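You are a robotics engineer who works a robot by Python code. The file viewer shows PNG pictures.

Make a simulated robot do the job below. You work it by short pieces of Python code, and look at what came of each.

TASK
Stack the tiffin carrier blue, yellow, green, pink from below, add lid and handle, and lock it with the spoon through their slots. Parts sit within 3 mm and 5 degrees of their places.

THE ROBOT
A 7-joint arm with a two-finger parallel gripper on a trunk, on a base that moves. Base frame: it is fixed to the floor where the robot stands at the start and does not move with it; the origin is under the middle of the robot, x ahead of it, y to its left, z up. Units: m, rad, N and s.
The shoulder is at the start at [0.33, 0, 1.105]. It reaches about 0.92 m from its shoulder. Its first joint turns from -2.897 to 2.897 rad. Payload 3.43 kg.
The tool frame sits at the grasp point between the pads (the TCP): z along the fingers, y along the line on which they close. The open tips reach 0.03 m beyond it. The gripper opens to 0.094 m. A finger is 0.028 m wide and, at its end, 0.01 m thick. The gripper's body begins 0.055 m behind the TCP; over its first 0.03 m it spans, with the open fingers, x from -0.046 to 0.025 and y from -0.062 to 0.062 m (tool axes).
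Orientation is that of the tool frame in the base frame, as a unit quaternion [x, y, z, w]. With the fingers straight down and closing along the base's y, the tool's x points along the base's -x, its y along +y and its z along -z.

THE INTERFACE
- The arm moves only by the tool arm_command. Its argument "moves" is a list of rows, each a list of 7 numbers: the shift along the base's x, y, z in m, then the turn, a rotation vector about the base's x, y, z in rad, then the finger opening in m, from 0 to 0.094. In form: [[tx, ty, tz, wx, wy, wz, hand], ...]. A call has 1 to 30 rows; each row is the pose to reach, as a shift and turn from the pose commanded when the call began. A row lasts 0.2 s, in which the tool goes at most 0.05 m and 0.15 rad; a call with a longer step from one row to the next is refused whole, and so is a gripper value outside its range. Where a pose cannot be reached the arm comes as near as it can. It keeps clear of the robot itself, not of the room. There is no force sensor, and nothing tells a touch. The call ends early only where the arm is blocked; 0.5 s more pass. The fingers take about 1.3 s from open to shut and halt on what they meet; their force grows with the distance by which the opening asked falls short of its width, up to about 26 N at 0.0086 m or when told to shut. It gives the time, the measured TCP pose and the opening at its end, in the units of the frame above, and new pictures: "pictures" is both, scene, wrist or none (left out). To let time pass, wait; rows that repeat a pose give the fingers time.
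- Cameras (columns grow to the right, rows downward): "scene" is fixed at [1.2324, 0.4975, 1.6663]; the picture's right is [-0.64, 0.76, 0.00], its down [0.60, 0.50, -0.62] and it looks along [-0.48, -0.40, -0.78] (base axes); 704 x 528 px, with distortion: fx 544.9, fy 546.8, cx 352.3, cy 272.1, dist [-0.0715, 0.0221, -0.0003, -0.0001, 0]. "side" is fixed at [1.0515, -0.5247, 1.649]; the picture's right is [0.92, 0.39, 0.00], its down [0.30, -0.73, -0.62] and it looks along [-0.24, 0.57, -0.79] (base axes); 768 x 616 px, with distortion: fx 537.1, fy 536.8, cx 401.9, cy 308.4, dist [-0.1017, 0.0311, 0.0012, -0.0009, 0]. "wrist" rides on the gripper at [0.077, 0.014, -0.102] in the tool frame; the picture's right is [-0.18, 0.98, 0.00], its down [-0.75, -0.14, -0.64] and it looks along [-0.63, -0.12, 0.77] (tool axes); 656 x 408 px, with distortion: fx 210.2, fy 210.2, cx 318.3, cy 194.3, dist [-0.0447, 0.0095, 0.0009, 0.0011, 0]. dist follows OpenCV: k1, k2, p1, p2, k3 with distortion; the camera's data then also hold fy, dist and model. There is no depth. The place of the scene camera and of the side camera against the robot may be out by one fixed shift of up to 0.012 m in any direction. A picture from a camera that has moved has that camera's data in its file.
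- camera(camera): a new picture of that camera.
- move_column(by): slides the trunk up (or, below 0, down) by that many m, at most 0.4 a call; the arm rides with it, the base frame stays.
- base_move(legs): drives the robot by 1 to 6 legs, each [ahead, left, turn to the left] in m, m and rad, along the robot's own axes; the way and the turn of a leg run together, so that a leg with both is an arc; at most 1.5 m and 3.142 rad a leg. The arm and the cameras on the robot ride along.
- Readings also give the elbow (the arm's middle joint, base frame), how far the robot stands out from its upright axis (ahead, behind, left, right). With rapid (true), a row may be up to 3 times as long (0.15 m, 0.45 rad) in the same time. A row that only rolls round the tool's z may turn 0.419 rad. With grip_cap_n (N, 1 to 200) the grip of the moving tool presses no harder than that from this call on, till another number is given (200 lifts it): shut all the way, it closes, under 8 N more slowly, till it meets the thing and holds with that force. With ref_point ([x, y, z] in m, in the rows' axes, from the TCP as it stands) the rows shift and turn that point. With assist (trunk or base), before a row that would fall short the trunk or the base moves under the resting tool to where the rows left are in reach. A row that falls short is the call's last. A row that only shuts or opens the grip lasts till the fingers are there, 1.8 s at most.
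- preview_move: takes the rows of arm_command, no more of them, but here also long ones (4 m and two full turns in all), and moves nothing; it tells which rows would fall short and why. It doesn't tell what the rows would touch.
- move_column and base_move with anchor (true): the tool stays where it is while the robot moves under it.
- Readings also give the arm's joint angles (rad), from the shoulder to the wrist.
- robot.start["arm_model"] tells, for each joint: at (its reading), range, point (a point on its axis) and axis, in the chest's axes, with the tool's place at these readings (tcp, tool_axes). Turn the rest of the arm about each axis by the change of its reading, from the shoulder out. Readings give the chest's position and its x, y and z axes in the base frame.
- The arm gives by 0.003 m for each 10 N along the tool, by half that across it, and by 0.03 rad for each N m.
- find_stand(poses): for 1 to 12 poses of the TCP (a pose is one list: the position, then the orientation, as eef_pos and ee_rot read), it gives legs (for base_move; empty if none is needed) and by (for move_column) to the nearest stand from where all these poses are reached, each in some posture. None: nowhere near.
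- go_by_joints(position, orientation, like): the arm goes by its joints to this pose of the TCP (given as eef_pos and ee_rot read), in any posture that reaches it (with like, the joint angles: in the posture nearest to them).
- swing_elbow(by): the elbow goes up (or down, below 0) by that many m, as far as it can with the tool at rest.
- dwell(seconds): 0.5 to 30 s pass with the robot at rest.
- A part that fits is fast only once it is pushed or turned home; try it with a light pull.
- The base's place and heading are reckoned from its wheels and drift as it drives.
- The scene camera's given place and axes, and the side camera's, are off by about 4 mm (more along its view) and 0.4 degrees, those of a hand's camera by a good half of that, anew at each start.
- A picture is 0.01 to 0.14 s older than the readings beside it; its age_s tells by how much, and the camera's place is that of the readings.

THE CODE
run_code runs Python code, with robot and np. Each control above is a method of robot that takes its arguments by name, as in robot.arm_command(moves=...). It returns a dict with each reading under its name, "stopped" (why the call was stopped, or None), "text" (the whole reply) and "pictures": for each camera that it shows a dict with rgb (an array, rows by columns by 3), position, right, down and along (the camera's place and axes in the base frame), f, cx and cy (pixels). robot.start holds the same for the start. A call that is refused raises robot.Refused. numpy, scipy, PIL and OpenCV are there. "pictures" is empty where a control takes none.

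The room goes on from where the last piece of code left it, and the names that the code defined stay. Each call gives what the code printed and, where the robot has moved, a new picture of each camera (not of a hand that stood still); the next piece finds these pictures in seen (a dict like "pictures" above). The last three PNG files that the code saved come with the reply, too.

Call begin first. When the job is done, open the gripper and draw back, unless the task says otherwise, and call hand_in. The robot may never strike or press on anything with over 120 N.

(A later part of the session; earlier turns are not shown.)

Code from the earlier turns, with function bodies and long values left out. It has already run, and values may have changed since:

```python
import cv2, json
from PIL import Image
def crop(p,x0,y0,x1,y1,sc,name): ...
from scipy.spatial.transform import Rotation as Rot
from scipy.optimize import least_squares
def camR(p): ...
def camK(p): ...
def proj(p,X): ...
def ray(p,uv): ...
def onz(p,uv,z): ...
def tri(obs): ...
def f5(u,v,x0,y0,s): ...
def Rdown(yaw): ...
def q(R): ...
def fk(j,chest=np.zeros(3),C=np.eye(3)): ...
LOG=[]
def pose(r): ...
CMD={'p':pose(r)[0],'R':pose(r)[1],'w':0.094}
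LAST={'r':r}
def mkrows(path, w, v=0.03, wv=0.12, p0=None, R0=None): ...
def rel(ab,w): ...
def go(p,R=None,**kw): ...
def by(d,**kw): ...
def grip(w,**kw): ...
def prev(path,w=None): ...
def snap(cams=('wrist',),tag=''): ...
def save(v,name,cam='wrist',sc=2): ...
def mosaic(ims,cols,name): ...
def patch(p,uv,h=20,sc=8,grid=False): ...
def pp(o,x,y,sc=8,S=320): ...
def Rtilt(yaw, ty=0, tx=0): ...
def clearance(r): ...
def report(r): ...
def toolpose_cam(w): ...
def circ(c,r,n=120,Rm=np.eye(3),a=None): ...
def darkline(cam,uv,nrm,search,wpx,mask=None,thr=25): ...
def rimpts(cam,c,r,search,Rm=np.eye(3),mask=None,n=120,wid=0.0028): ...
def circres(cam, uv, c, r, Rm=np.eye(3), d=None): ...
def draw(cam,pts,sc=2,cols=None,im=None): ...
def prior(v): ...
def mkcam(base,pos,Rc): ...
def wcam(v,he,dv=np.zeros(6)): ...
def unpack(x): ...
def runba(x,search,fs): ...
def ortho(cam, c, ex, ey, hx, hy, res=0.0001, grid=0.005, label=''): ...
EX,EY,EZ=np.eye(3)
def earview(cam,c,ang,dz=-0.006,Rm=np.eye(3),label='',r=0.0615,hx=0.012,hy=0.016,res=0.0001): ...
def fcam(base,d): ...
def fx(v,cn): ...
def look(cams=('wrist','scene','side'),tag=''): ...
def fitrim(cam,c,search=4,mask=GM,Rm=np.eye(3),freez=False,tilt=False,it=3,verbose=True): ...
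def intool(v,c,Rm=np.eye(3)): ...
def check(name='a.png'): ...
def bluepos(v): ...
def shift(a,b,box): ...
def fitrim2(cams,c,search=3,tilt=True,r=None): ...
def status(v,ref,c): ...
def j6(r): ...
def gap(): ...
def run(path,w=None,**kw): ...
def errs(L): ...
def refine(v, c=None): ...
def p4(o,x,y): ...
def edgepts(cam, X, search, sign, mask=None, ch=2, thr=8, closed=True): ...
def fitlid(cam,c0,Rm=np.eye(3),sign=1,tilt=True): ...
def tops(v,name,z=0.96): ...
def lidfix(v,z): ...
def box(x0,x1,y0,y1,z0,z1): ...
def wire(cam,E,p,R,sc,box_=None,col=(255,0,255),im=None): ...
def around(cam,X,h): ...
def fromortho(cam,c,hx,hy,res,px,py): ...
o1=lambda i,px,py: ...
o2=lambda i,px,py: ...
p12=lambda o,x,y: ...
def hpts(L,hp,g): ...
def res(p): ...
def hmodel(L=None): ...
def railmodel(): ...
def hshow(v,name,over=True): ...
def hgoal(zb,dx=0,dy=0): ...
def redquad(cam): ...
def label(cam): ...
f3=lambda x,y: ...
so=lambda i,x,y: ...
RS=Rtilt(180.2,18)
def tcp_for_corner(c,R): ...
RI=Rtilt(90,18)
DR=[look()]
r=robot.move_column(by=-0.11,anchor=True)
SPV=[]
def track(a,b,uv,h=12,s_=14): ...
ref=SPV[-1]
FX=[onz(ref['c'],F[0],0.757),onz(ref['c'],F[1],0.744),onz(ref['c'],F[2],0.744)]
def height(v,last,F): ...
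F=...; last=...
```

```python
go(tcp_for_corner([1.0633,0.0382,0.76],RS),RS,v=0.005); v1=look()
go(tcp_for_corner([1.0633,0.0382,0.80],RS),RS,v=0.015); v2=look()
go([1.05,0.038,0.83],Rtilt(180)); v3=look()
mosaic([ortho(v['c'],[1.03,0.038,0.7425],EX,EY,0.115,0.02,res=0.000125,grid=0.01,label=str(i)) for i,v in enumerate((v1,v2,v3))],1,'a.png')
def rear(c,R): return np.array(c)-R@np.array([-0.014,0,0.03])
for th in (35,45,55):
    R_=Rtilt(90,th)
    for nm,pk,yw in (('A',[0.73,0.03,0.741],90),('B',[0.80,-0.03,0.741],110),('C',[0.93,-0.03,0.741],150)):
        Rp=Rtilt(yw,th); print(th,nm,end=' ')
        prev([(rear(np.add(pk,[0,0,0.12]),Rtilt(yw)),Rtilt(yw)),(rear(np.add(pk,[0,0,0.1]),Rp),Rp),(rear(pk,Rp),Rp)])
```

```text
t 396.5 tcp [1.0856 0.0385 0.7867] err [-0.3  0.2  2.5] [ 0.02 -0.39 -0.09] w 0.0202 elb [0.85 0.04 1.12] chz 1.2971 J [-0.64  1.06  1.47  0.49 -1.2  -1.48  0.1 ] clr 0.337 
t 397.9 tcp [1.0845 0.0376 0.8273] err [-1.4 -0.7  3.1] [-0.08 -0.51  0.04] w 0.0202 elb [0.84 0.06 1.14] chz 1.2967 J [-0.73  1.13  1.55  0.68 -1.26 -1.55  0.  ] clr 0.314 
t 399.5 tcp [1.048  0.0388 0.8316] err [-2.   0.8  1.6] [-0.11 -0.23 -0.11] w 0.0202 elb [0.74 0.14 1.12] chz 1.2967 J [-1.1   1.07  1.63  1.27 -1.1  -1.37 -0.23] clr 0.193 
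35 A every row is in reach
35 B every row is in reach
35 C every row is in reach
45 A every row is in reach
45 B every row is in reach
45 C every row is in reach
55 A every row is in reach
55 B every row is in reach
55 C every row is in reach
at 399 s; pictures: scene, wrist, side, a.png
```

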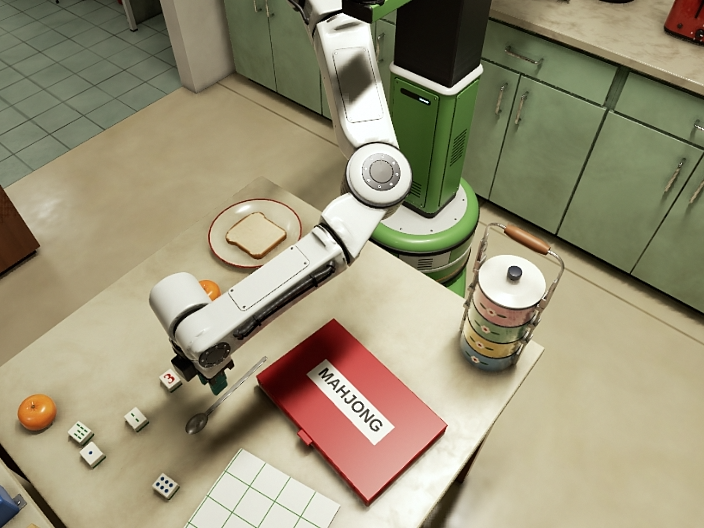

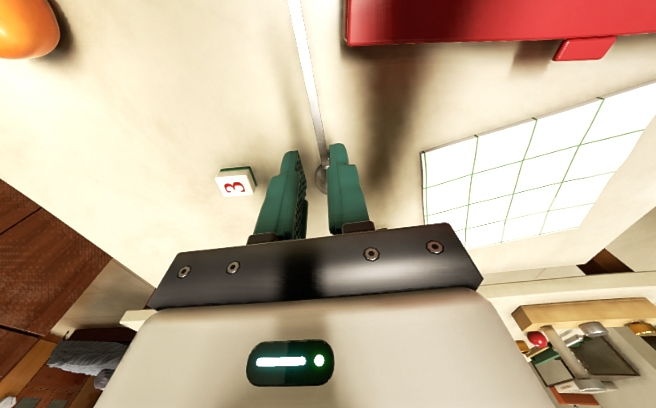

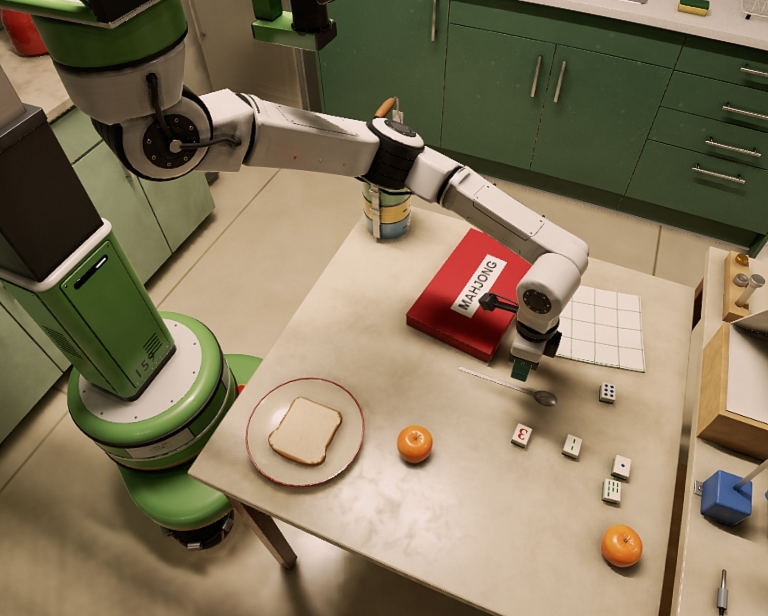

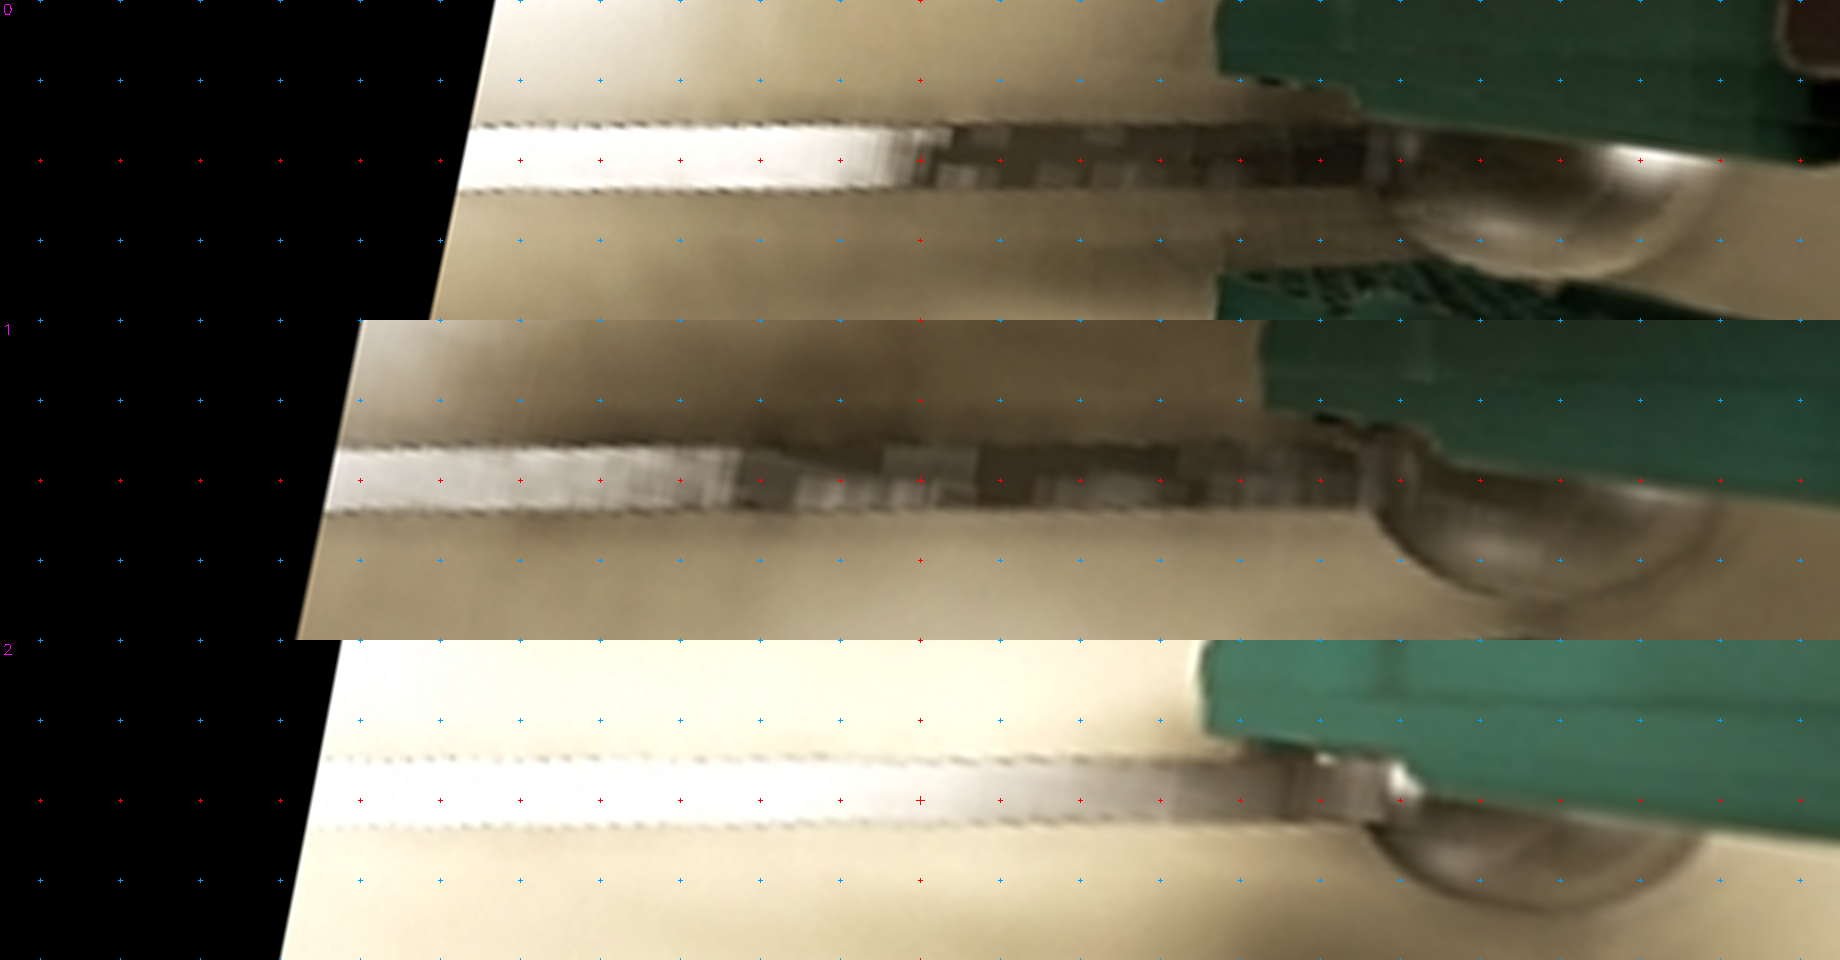

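```python
def resync(n=4,rot=True):
    e=errs(LOG[-n:]).mean(0); dp=e[:3]-[-0.0007,0.0002,0.0]
    CMD['p']=CMD['p']+dp
    if rot: CMD['R']=Rot.from_rotvec(e[3:]).as_matrix()@CMD['R']
    print('resync',np.round(dp*1e3,1),np.round(np.degrees(e[3:]),2))
RV=Rtilt(180.2)
go([1.0705,0.0385,0.81],RV,w=0.018); go([1.0705,0.0385,0.795],RV,v=0.008); go([1.0705,0.0385,0.783],RV,v=0.005)
resync(4)
go([1.0705,0.0385,0.778],RV,v=0.003); ref=look()
Image.fromarray(ortho(ref['c'],[1.06,0.038,0.7425],EX,EY,0.075,0.02,res=0.000125,grid=0.01)).save('a.png')
```

```text
t 400.3 tcp [1.0666 0.0396 0.8111] err [-3.9  1.1  1.1] [ 0.   -0.34 -0.2 ] w 0.0181 elb [0.76 0.13 1.11] chz 1.2986 J [-1.02  1.06  1.62  1.14 -1.11 -1.31 -0.18] clr 0.214 
t 401.2 tcp [1.0686 0.039  0.7978] err [-1.9  0.5  2.8] [ 0.   -0.34 -0.2 ] w 0.0181 elb [0.76 0.12 1.11] chz 1.2986 J [-1.01  1.04  1.62  1.1  -1.1  -1.29 -0.17] clr 0.218 
t 402.5 tcp [1.0685 0.039  0.7854] err [-2.   0.5  2.4] [ 0.   -0.34 -0.2 ] w 0.0181 elb [0.77 0.11 1.1 ] chz 1.2986 J [-1.    1.02  1.62  1.06 -1.09 -1.27 -0.15] clr 0.223 
resync [-1.8  0.5  2. ] [-0.03 -0.32 -0.18]
t 403.8 tcp [1.0709 0.0376 0.7761] err [ 0.4 -0.9 -1.9] [0.11 0.34 0.03] w 0.0181 elb [0.77 0.11 1.1 ] chz 1.2986 J [-0.97  1.01  1.61  1.01 -1.1  -1.26 -0.13] clr 0.230
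at 404 s; pictures: scene, wrist, side, a.png
```

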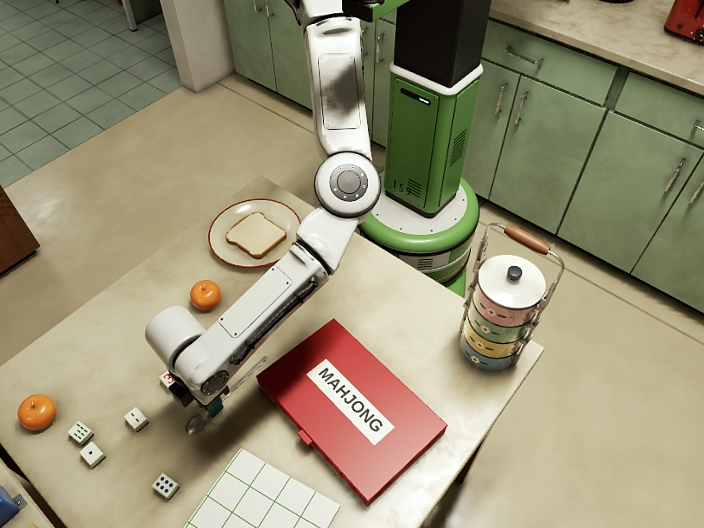

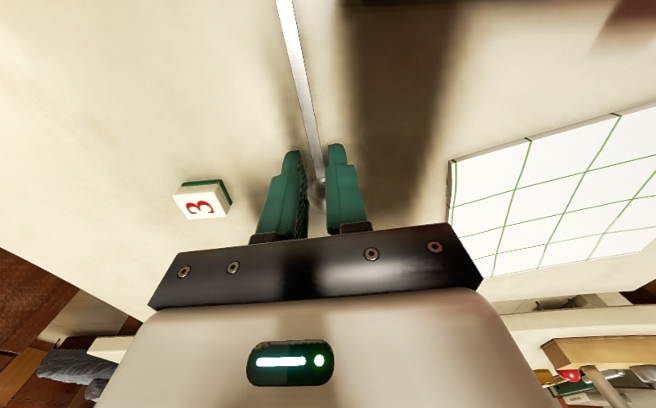

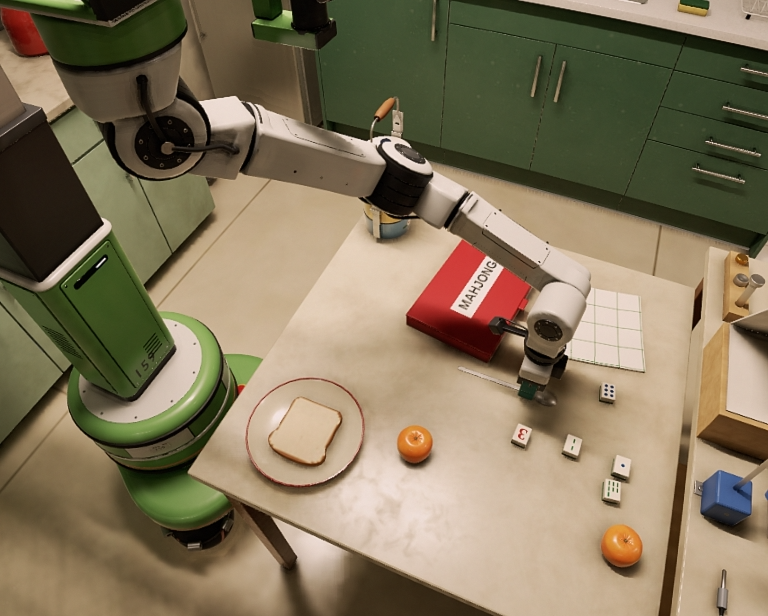

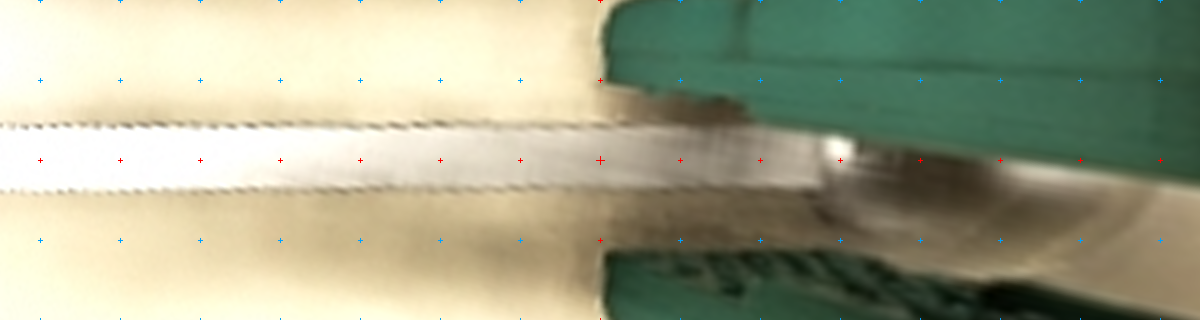

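```python
print(CMD)
v=look(['scene','side','wrist'])
print(v.keys())
from PIL import Image
Image.fromarray(v['wrist']['rgb']).resize((1312,816)).save('w.png') if 'wrist' in v else None
```

```text
{'p': array([1.0705, 0.0385, 0.778 ]), 'R': array([[-1.    , -0.0035,  0.    ],
       [-0.0035,  1.    ,  0.    ],
       [ 0.    , -0.    , -1.    ]]), 'w': 0.018}
dict_keys(['tag', 'cp', 'cR', 'scene', 'side', 'wrist', 'p', 'R', 'w', 'J', 'pr', 'c', 'scenec', 'sidec', 'tc'])
at 404 s; pictures: w.png
```

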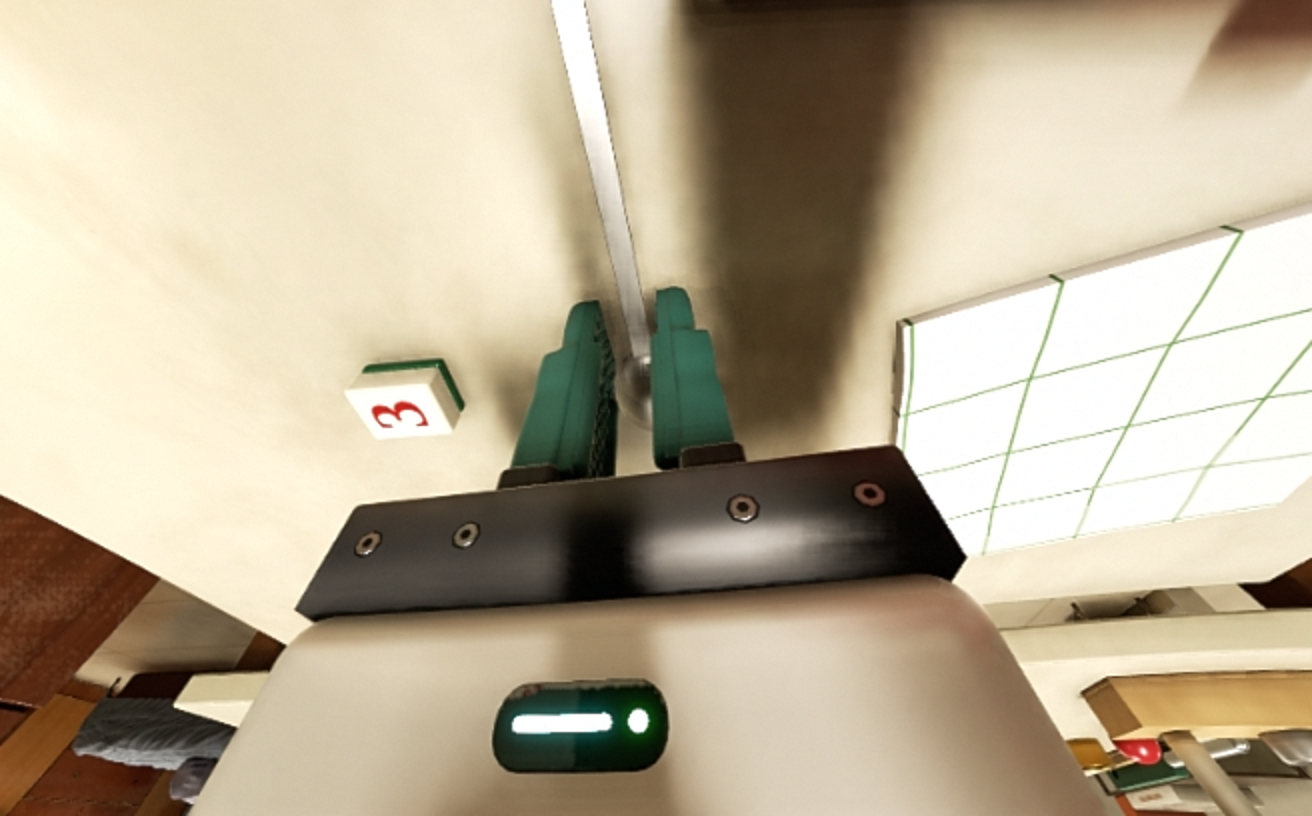

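```python
Image.fromarray(v['scene']['rgb']).resize((1408,1056),Image.LANCZOS).save('s.png')
Image.fromarray(v['side']['rgb']).resize((1536,1232),Image.LANCZOS).save('d.png')
```

```text
at 404 s; pictures: s.png, d.png
```

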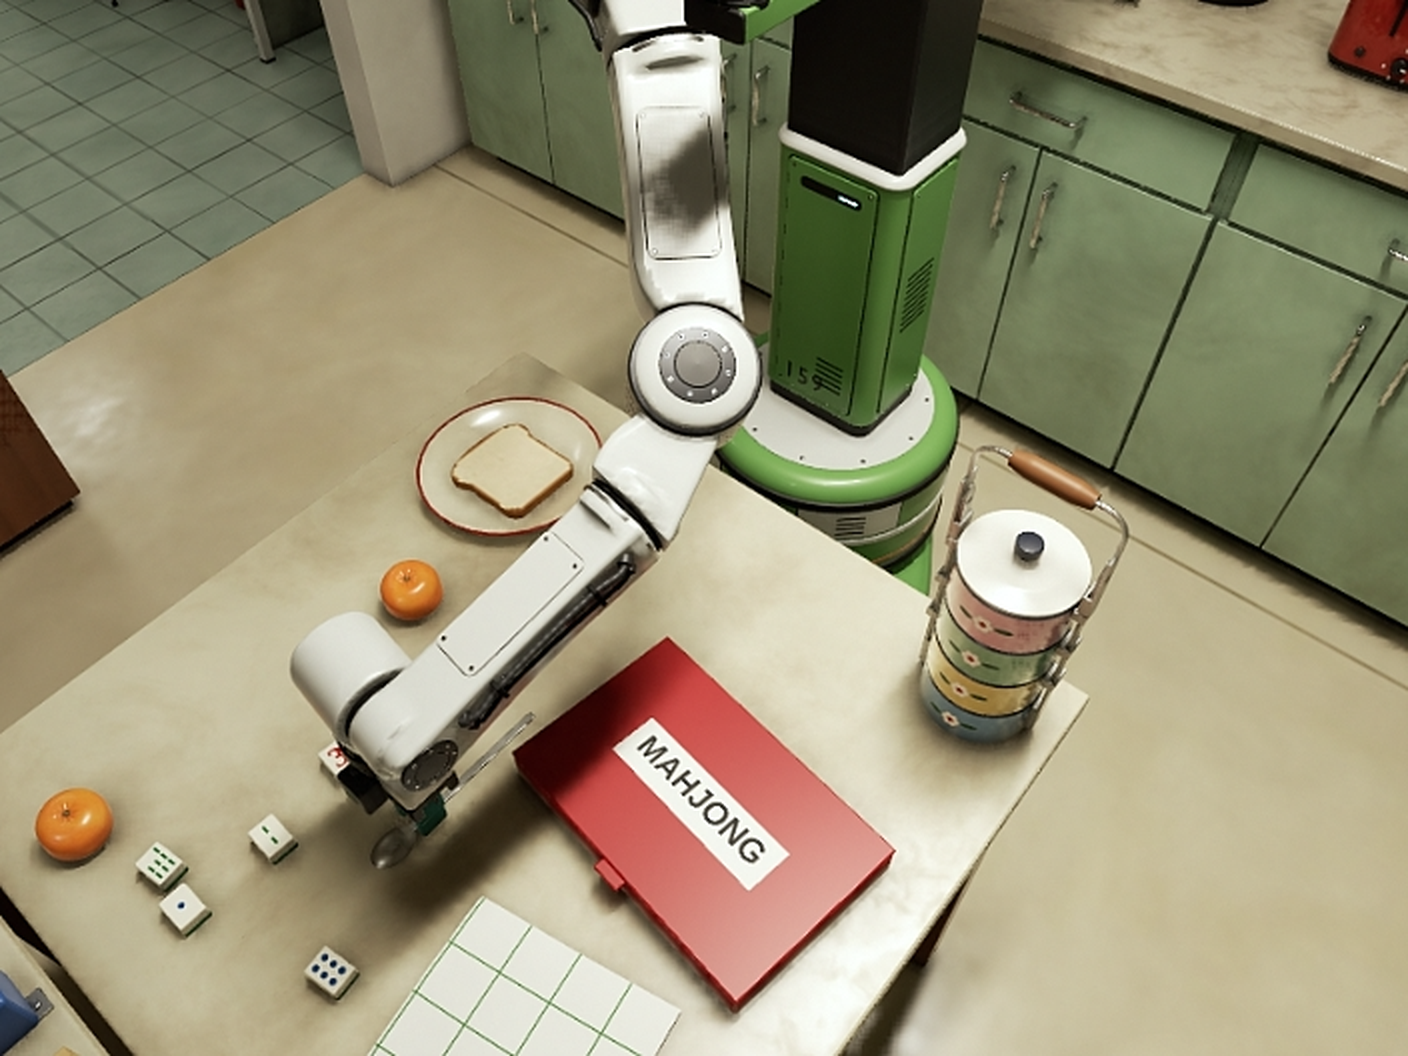

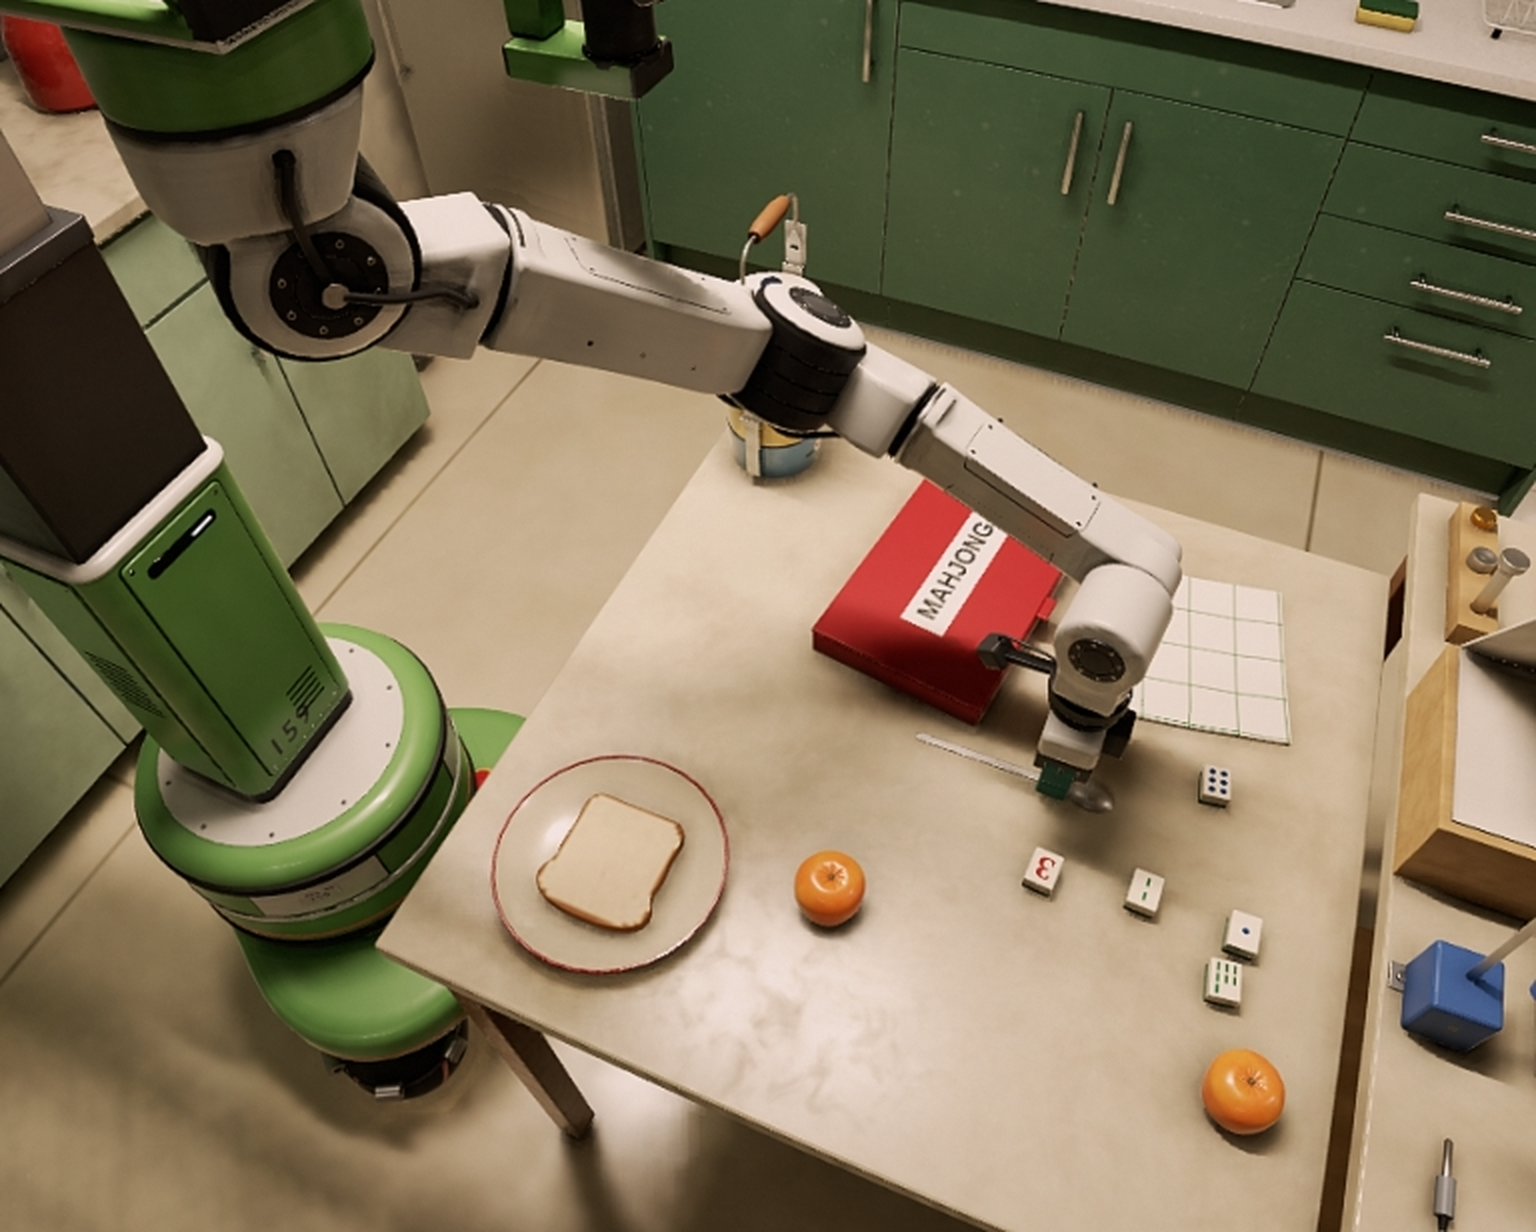

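```python
by([-0.002,0,-0.003],v=0.002,hold=2)
by([0,0,-0.002],v=0.002,hold=2)
v=look()
ims=[ortho(v['c'],[1.06,0.0385,0.7425],EX,EY,0.05,0.025,res=0.0001,label='wrist'),ortho(v['sidec'],[1.075,0.0385,0.7425],EX,EY,0.05,0.025,res=0.0001,label='side'),ortho(v['scenec'],[1.075,0.0385,0.7425],EX,EY,0.05,0.025,res=0.0001,label='scene')]
mosaic(ims,1,'o.png')
print(v['pr'][0])
```

```text
t 404.7 tcp [1.0687 0.0388 0.775 ] err [0.2 0.3 0. ] [0.11 0.34 0.03] w 0.0181 elb [0.77 0.11 1.1 ] chz 1.2986 J [-0.97  1.01  1.61  1.01 -1.09 -1.26 -0.13] clr 0.230 
t 405.6 tcp [1.0683 0.0383 0.7742] err [-0.2 -0.2  1.2] [0.11 0.34 0.03] w 0.0181 elb [0.77 0.11 1.1 ] chz 1.2986 J [-0.98  1.    1.61  1.01 -1.09 -1.25 -0.13] clr 0.228 
[1.0685 0.0384 0.7734]
at 406 s; pictures: scene, wrist, side, o.png
```

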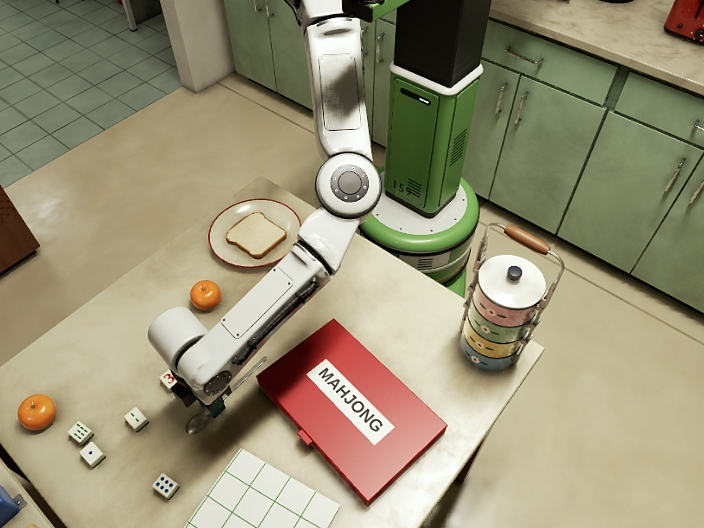

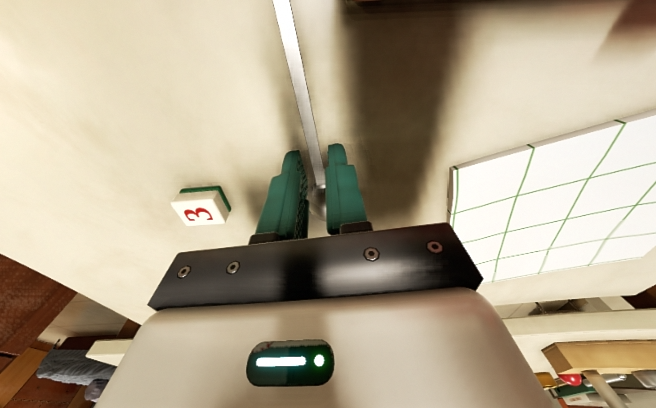

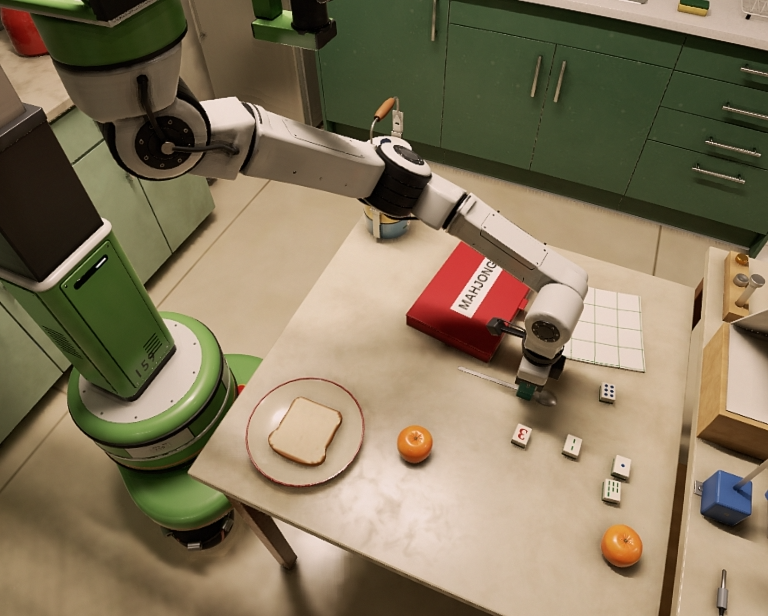

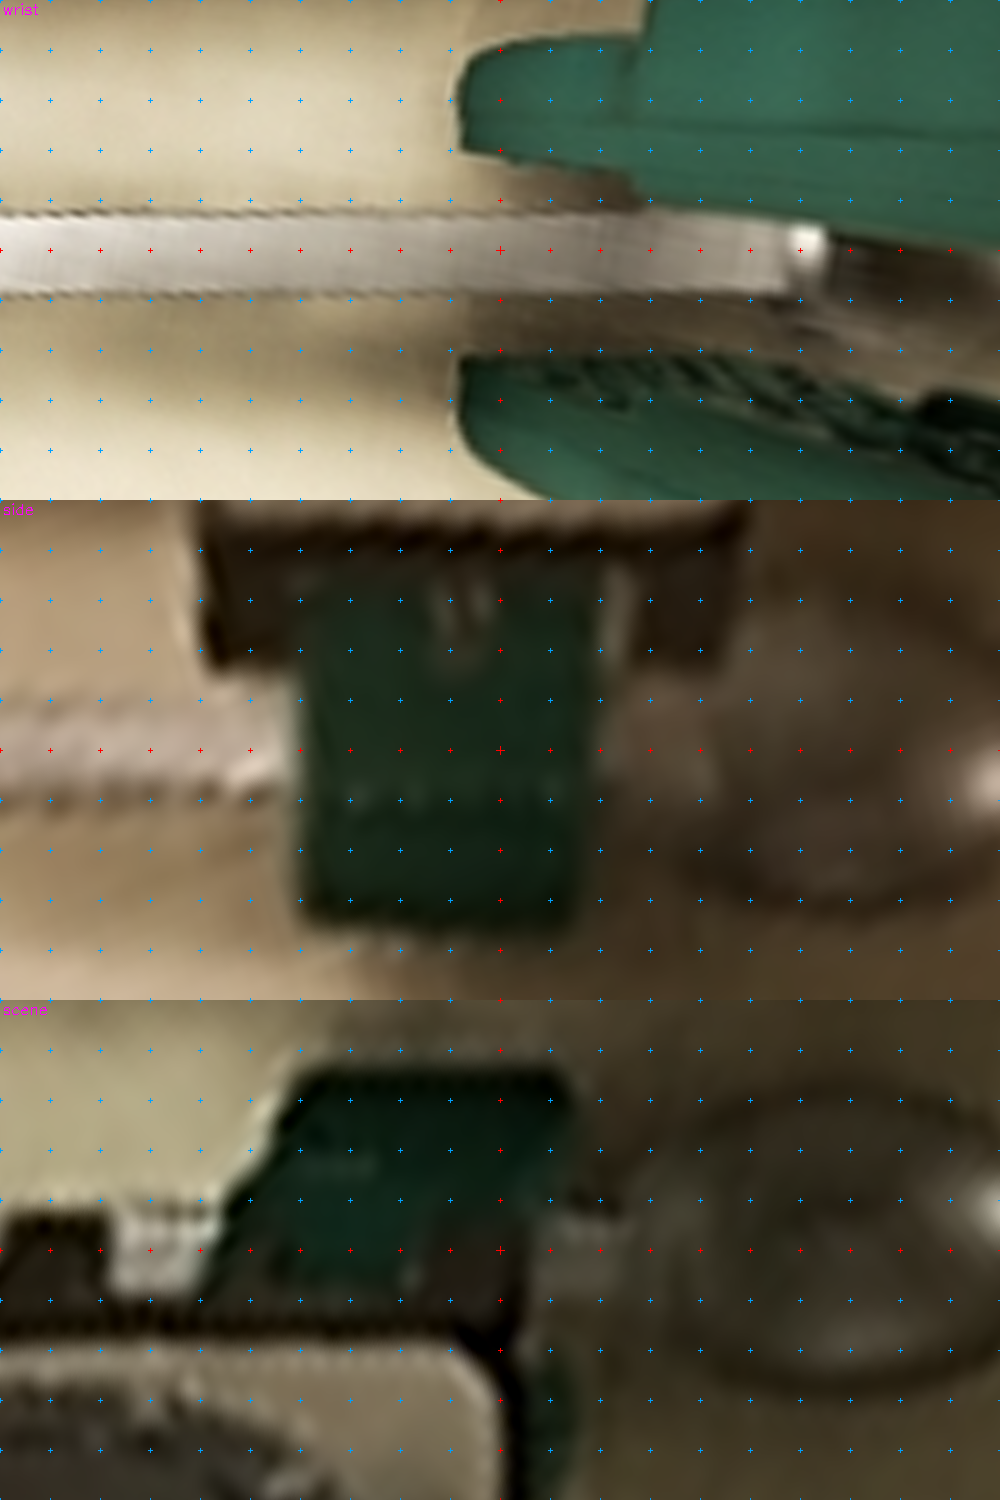

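```python
by([0,0,-0.0015],v=0.001,hold=2)
by([0,0,-0.001],v=0.001,hold=2)
r=grip(0.018,hold=2)
r=grip(0.018,hold=2)
print(errs(LOG[-6:])*[1e3,1e3,1e3,57.3,57.3,57.3])
v=look()
ims=[ortho(v['c'],[1.06,0.0385,0.7403],EX,EY,0.05,0.025,res=0.0001,label='wrist')]
mosaic(ims,1,'o.png')
print(v['pr'][0])
```

```text
t 406.5 tcp [1.0681 0.0364 0.7707] err [-0.4 -2.1 -0.8] [0.11 0.34 0.03] w 0.0181 elb [0.77 0.11 1.1 ] chz 1.2986 J [-0.97  1.    1.61  1.01 -1.09 -1.25 -0.13] clr 0.230 
t 407.4 tcp [1.0691 0.0375 0.7697] err [ 0.6 -1.  -0.8] [0.11 0.34 0.03] w 0.0181 elb [0.77 0.11 1.1 ] chz 1.2986 J [-0.97  1.    1.61  1.   -1.09 -1.25 -0.12] clr 0.231 
t 408.1 tcp [1.069  0.0375 0.7697] err [ 0.5 -1.  -0.8] [0.11 0.34 0.03] w 0.0181 elb [0.77 0.11 1.1 ] chz 1.2986 J [-0.97  1.    1.61  1.   -1.09 -1.25 -0.12] clr 0.230 
t 408.8 tcp [1.0691 0.0375 0.7697] err [ 0.6 -1.  -0.8] [0.11 0.34 0.03] w 0.0181 elb [0.77 0.11 1.1 ] chz 1.2986 J [-0.97  1.    1.61  1.   -1.09 -1.25 -0.12] clr 0.230 
[[ 0.2     0.3     0.      0.114   0.344   0.0292]
 [-0.2    -0.2     1.2     0.114   0.344   0.0292]
 [-0.4    -2.1    -0.8     0.114   0.344   0.0292]
 [ 0.6    -1.     -0.8     0.114   0.344   0.0292]
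 [ 0.5    -1.     -0.8     0.114   0.344   0.0292]
 [ 0.6    -1.     -0.8     0.114   0.344   0.0292]]
[1.0695 0.0378 0.7704]
at 409 s; pictures: scene, wrist, side, o.png
```

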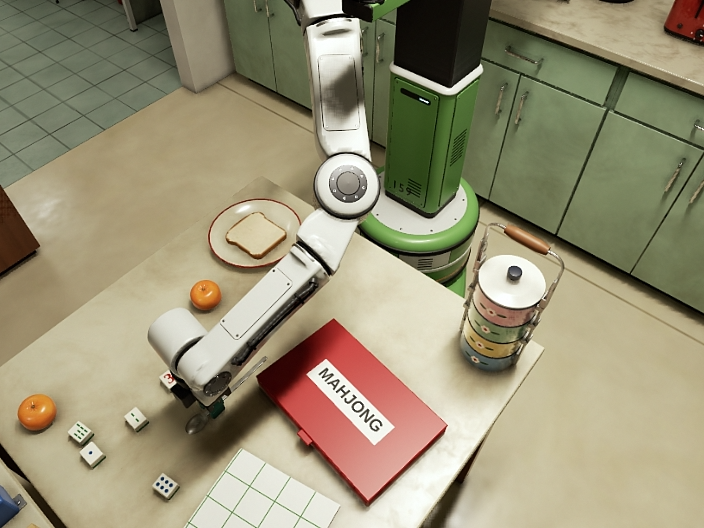

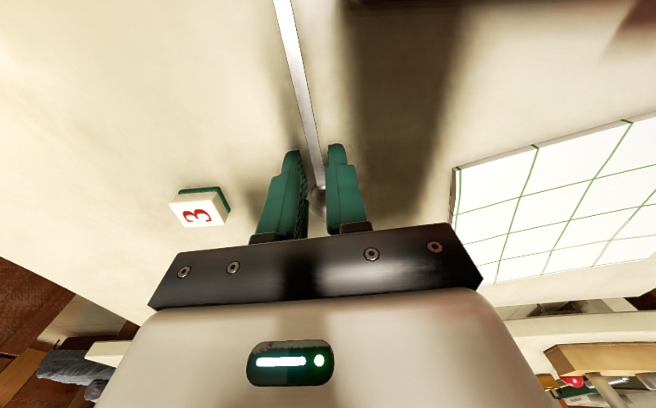

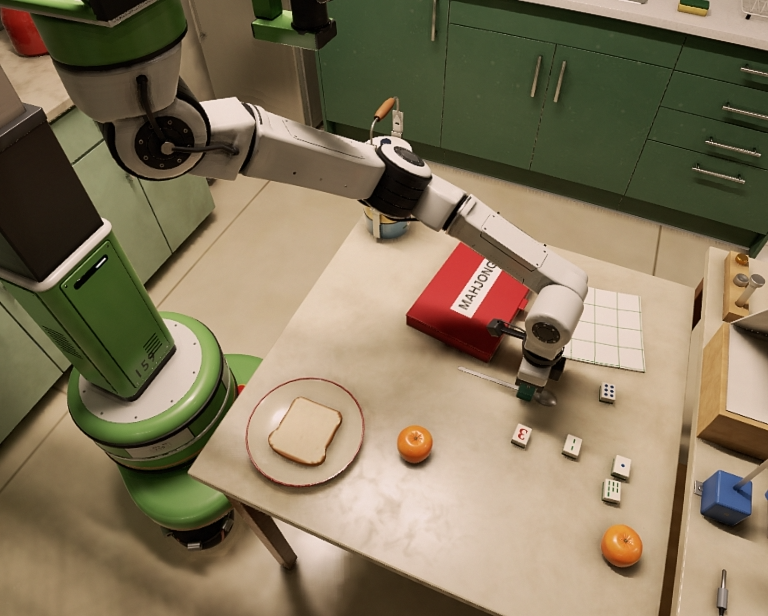

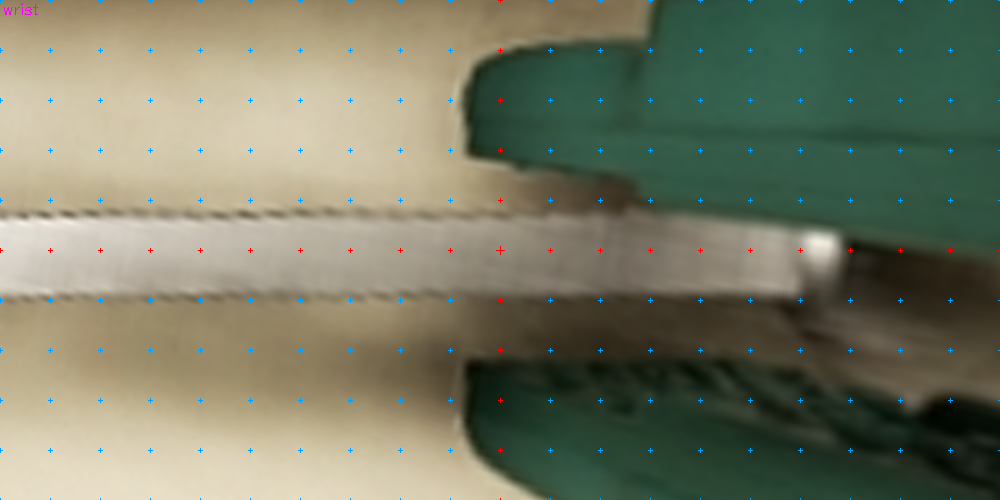

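```python
def wmotion(va,vb,pts=None,z=0.7403):
    # true motion of the wrist camera between two views, from features on the table
    ga=cv2.cvtColor(va['wrist']['rgb'],cv2.COLOR_RGB2GRAY); gb=cv2.cvtColor(vb['wrist']['rgb'],cv2.COLOR_RGB2GRAY)
    p1,st,_=cv2.calcOpticalFlowPyrLK(ga,gb,np.float32(pts).reshape(-1,1,2),None,winSize=(17,17),maxLevel=1)
    return p1.reshape(-1,2)-pts
PT=np.array([[531,147],[619,120],[506,196],[587,170],[497,229],[175,195],[221,187],[190,213]],float)
va=v
X=onz(va['c'],PT,0.7403)
c2=dict(va['c']); c2['position']=va['c']['position']-[0,0,0.001]
print('per mm',np.round(proj(c2,X)-PT,2).tolist())
JZ=(proj(c2,X)-PT).ravel()
c3=dict(va['c']); c3['position']=va['c']['position']+[0.001,0,0]; JX=(proj(c3,X)-PT).ravel()
c3=dict(va['c']); c3['position']=va['c']['position']+[0,0.001,0]; JY=(proj(c3,X)-PT).ravel()
for k in range(2):
    by([0,0,-0.0007],v=0.001,hold=2)
    vb=look(['wrist'])
    d=wmotion(va,vb,PT).ravel()
    print('cmd z',CMD['p'][2],'dx,dy,down',np.round(np.linalg.lstsq(np.c_[JX,JY,JZ],d,rcond=None)[0],2))
```

```text
per mm [[1.1, 0.66], [1.8, 0.54], [0.8, 0.77], [1.3, 0.72], [0.66, 0.79], [-0.62, 0.77], [-0.45, 0.77], [-0.52, 0.79]]
t 409.5 tcp [1.0691 0.0375 0.7697] err [ 0.6 -1.  -0.1] [0.11 0.34 0.03] w 0.0181 elb [0.77 0.11 1.1 ] chz 1.2986 J [-0.97  1.    1.61  1.   -1.09 -1.25 -0.12] clr 0.230 
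cmd z 0.7698 dx,dy,down [ 0.   -0.01  0.01]
t 410.2 tcp [1.0691 0.0376 0.7696] err [ 0.6 -0.9  0.5] [0.11 0.23 0.03] w 0.0181 elb [0.77 0.11 1.1 ] chz 1.2987 J [-0.97  1.    1.61  1.   -1.09 -1.25 -0.12] clr 0.230 
cmd z 0.7691 dx,dy,down [ 0.03 -0.02  0.16]
at 410 s; pictures: scene, wrist, side
```

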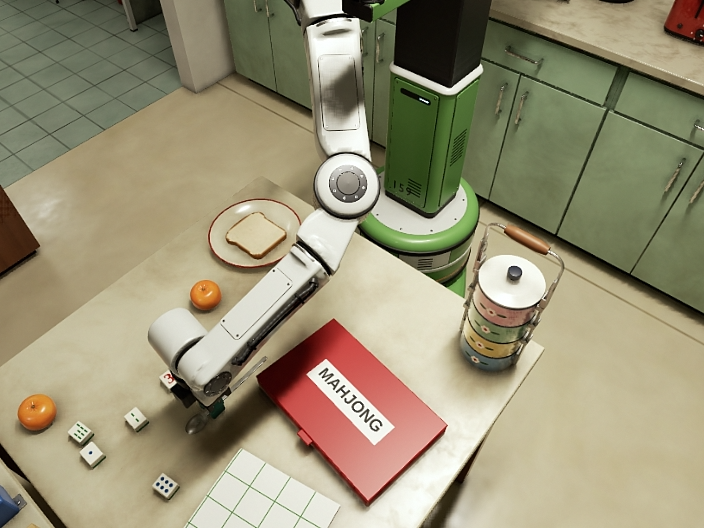

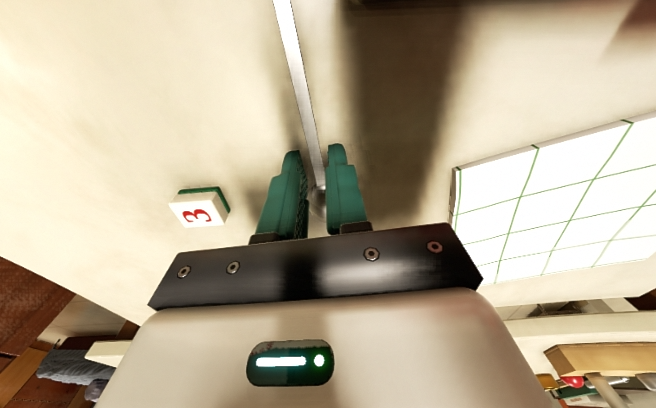

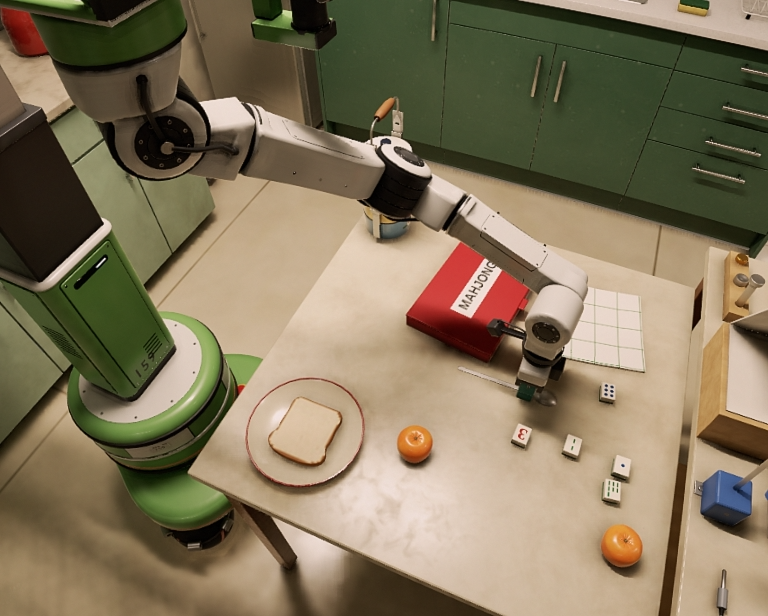

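```python
r=grip(0.002,hold=5)
v0=look()
by([0,0,0.012],v=0.003,hold=2)
v=look()
ims=[cv2.resize(x['wrist']['rgb'][0:260,200:440],None,fx=3,fy=3,interpolation=cv2.INTER_CUBIC) for x in (v0,v)]
ims+=[patch(x['sidec'],proj(x['sidec'],[1.04,0.038,0.745])[0],60,6) for x in (v0,v)]
mosaic(ims,2,'o.png')
```

```text
t 412.0 tcp [1.0689 0.038  0.7695] err [ 0.4 -0.5  0.4] [-0.11 -0.   -0.2 ] w 0.007 elb [0.77 0.11 1.09] chz 1.2986 J [-0.97  1.    1.61  1.   -1.09 -1.25 -0.12] clr 0.230 
t 413.9 tcp [1.0693 0.0383 0.7805] err [ 0.8 -0.2 -0.6] [-0.    0.11 -0.2 ] w 0.007 elb [0.77 0.11 1.1 ] chz 1.2986 J [-0.98  1.01  1.6   1.04 -1.09 -1.27 -0.14] clr 0.226
at 414 s; pictures: scene, wrist, side, o.png
```

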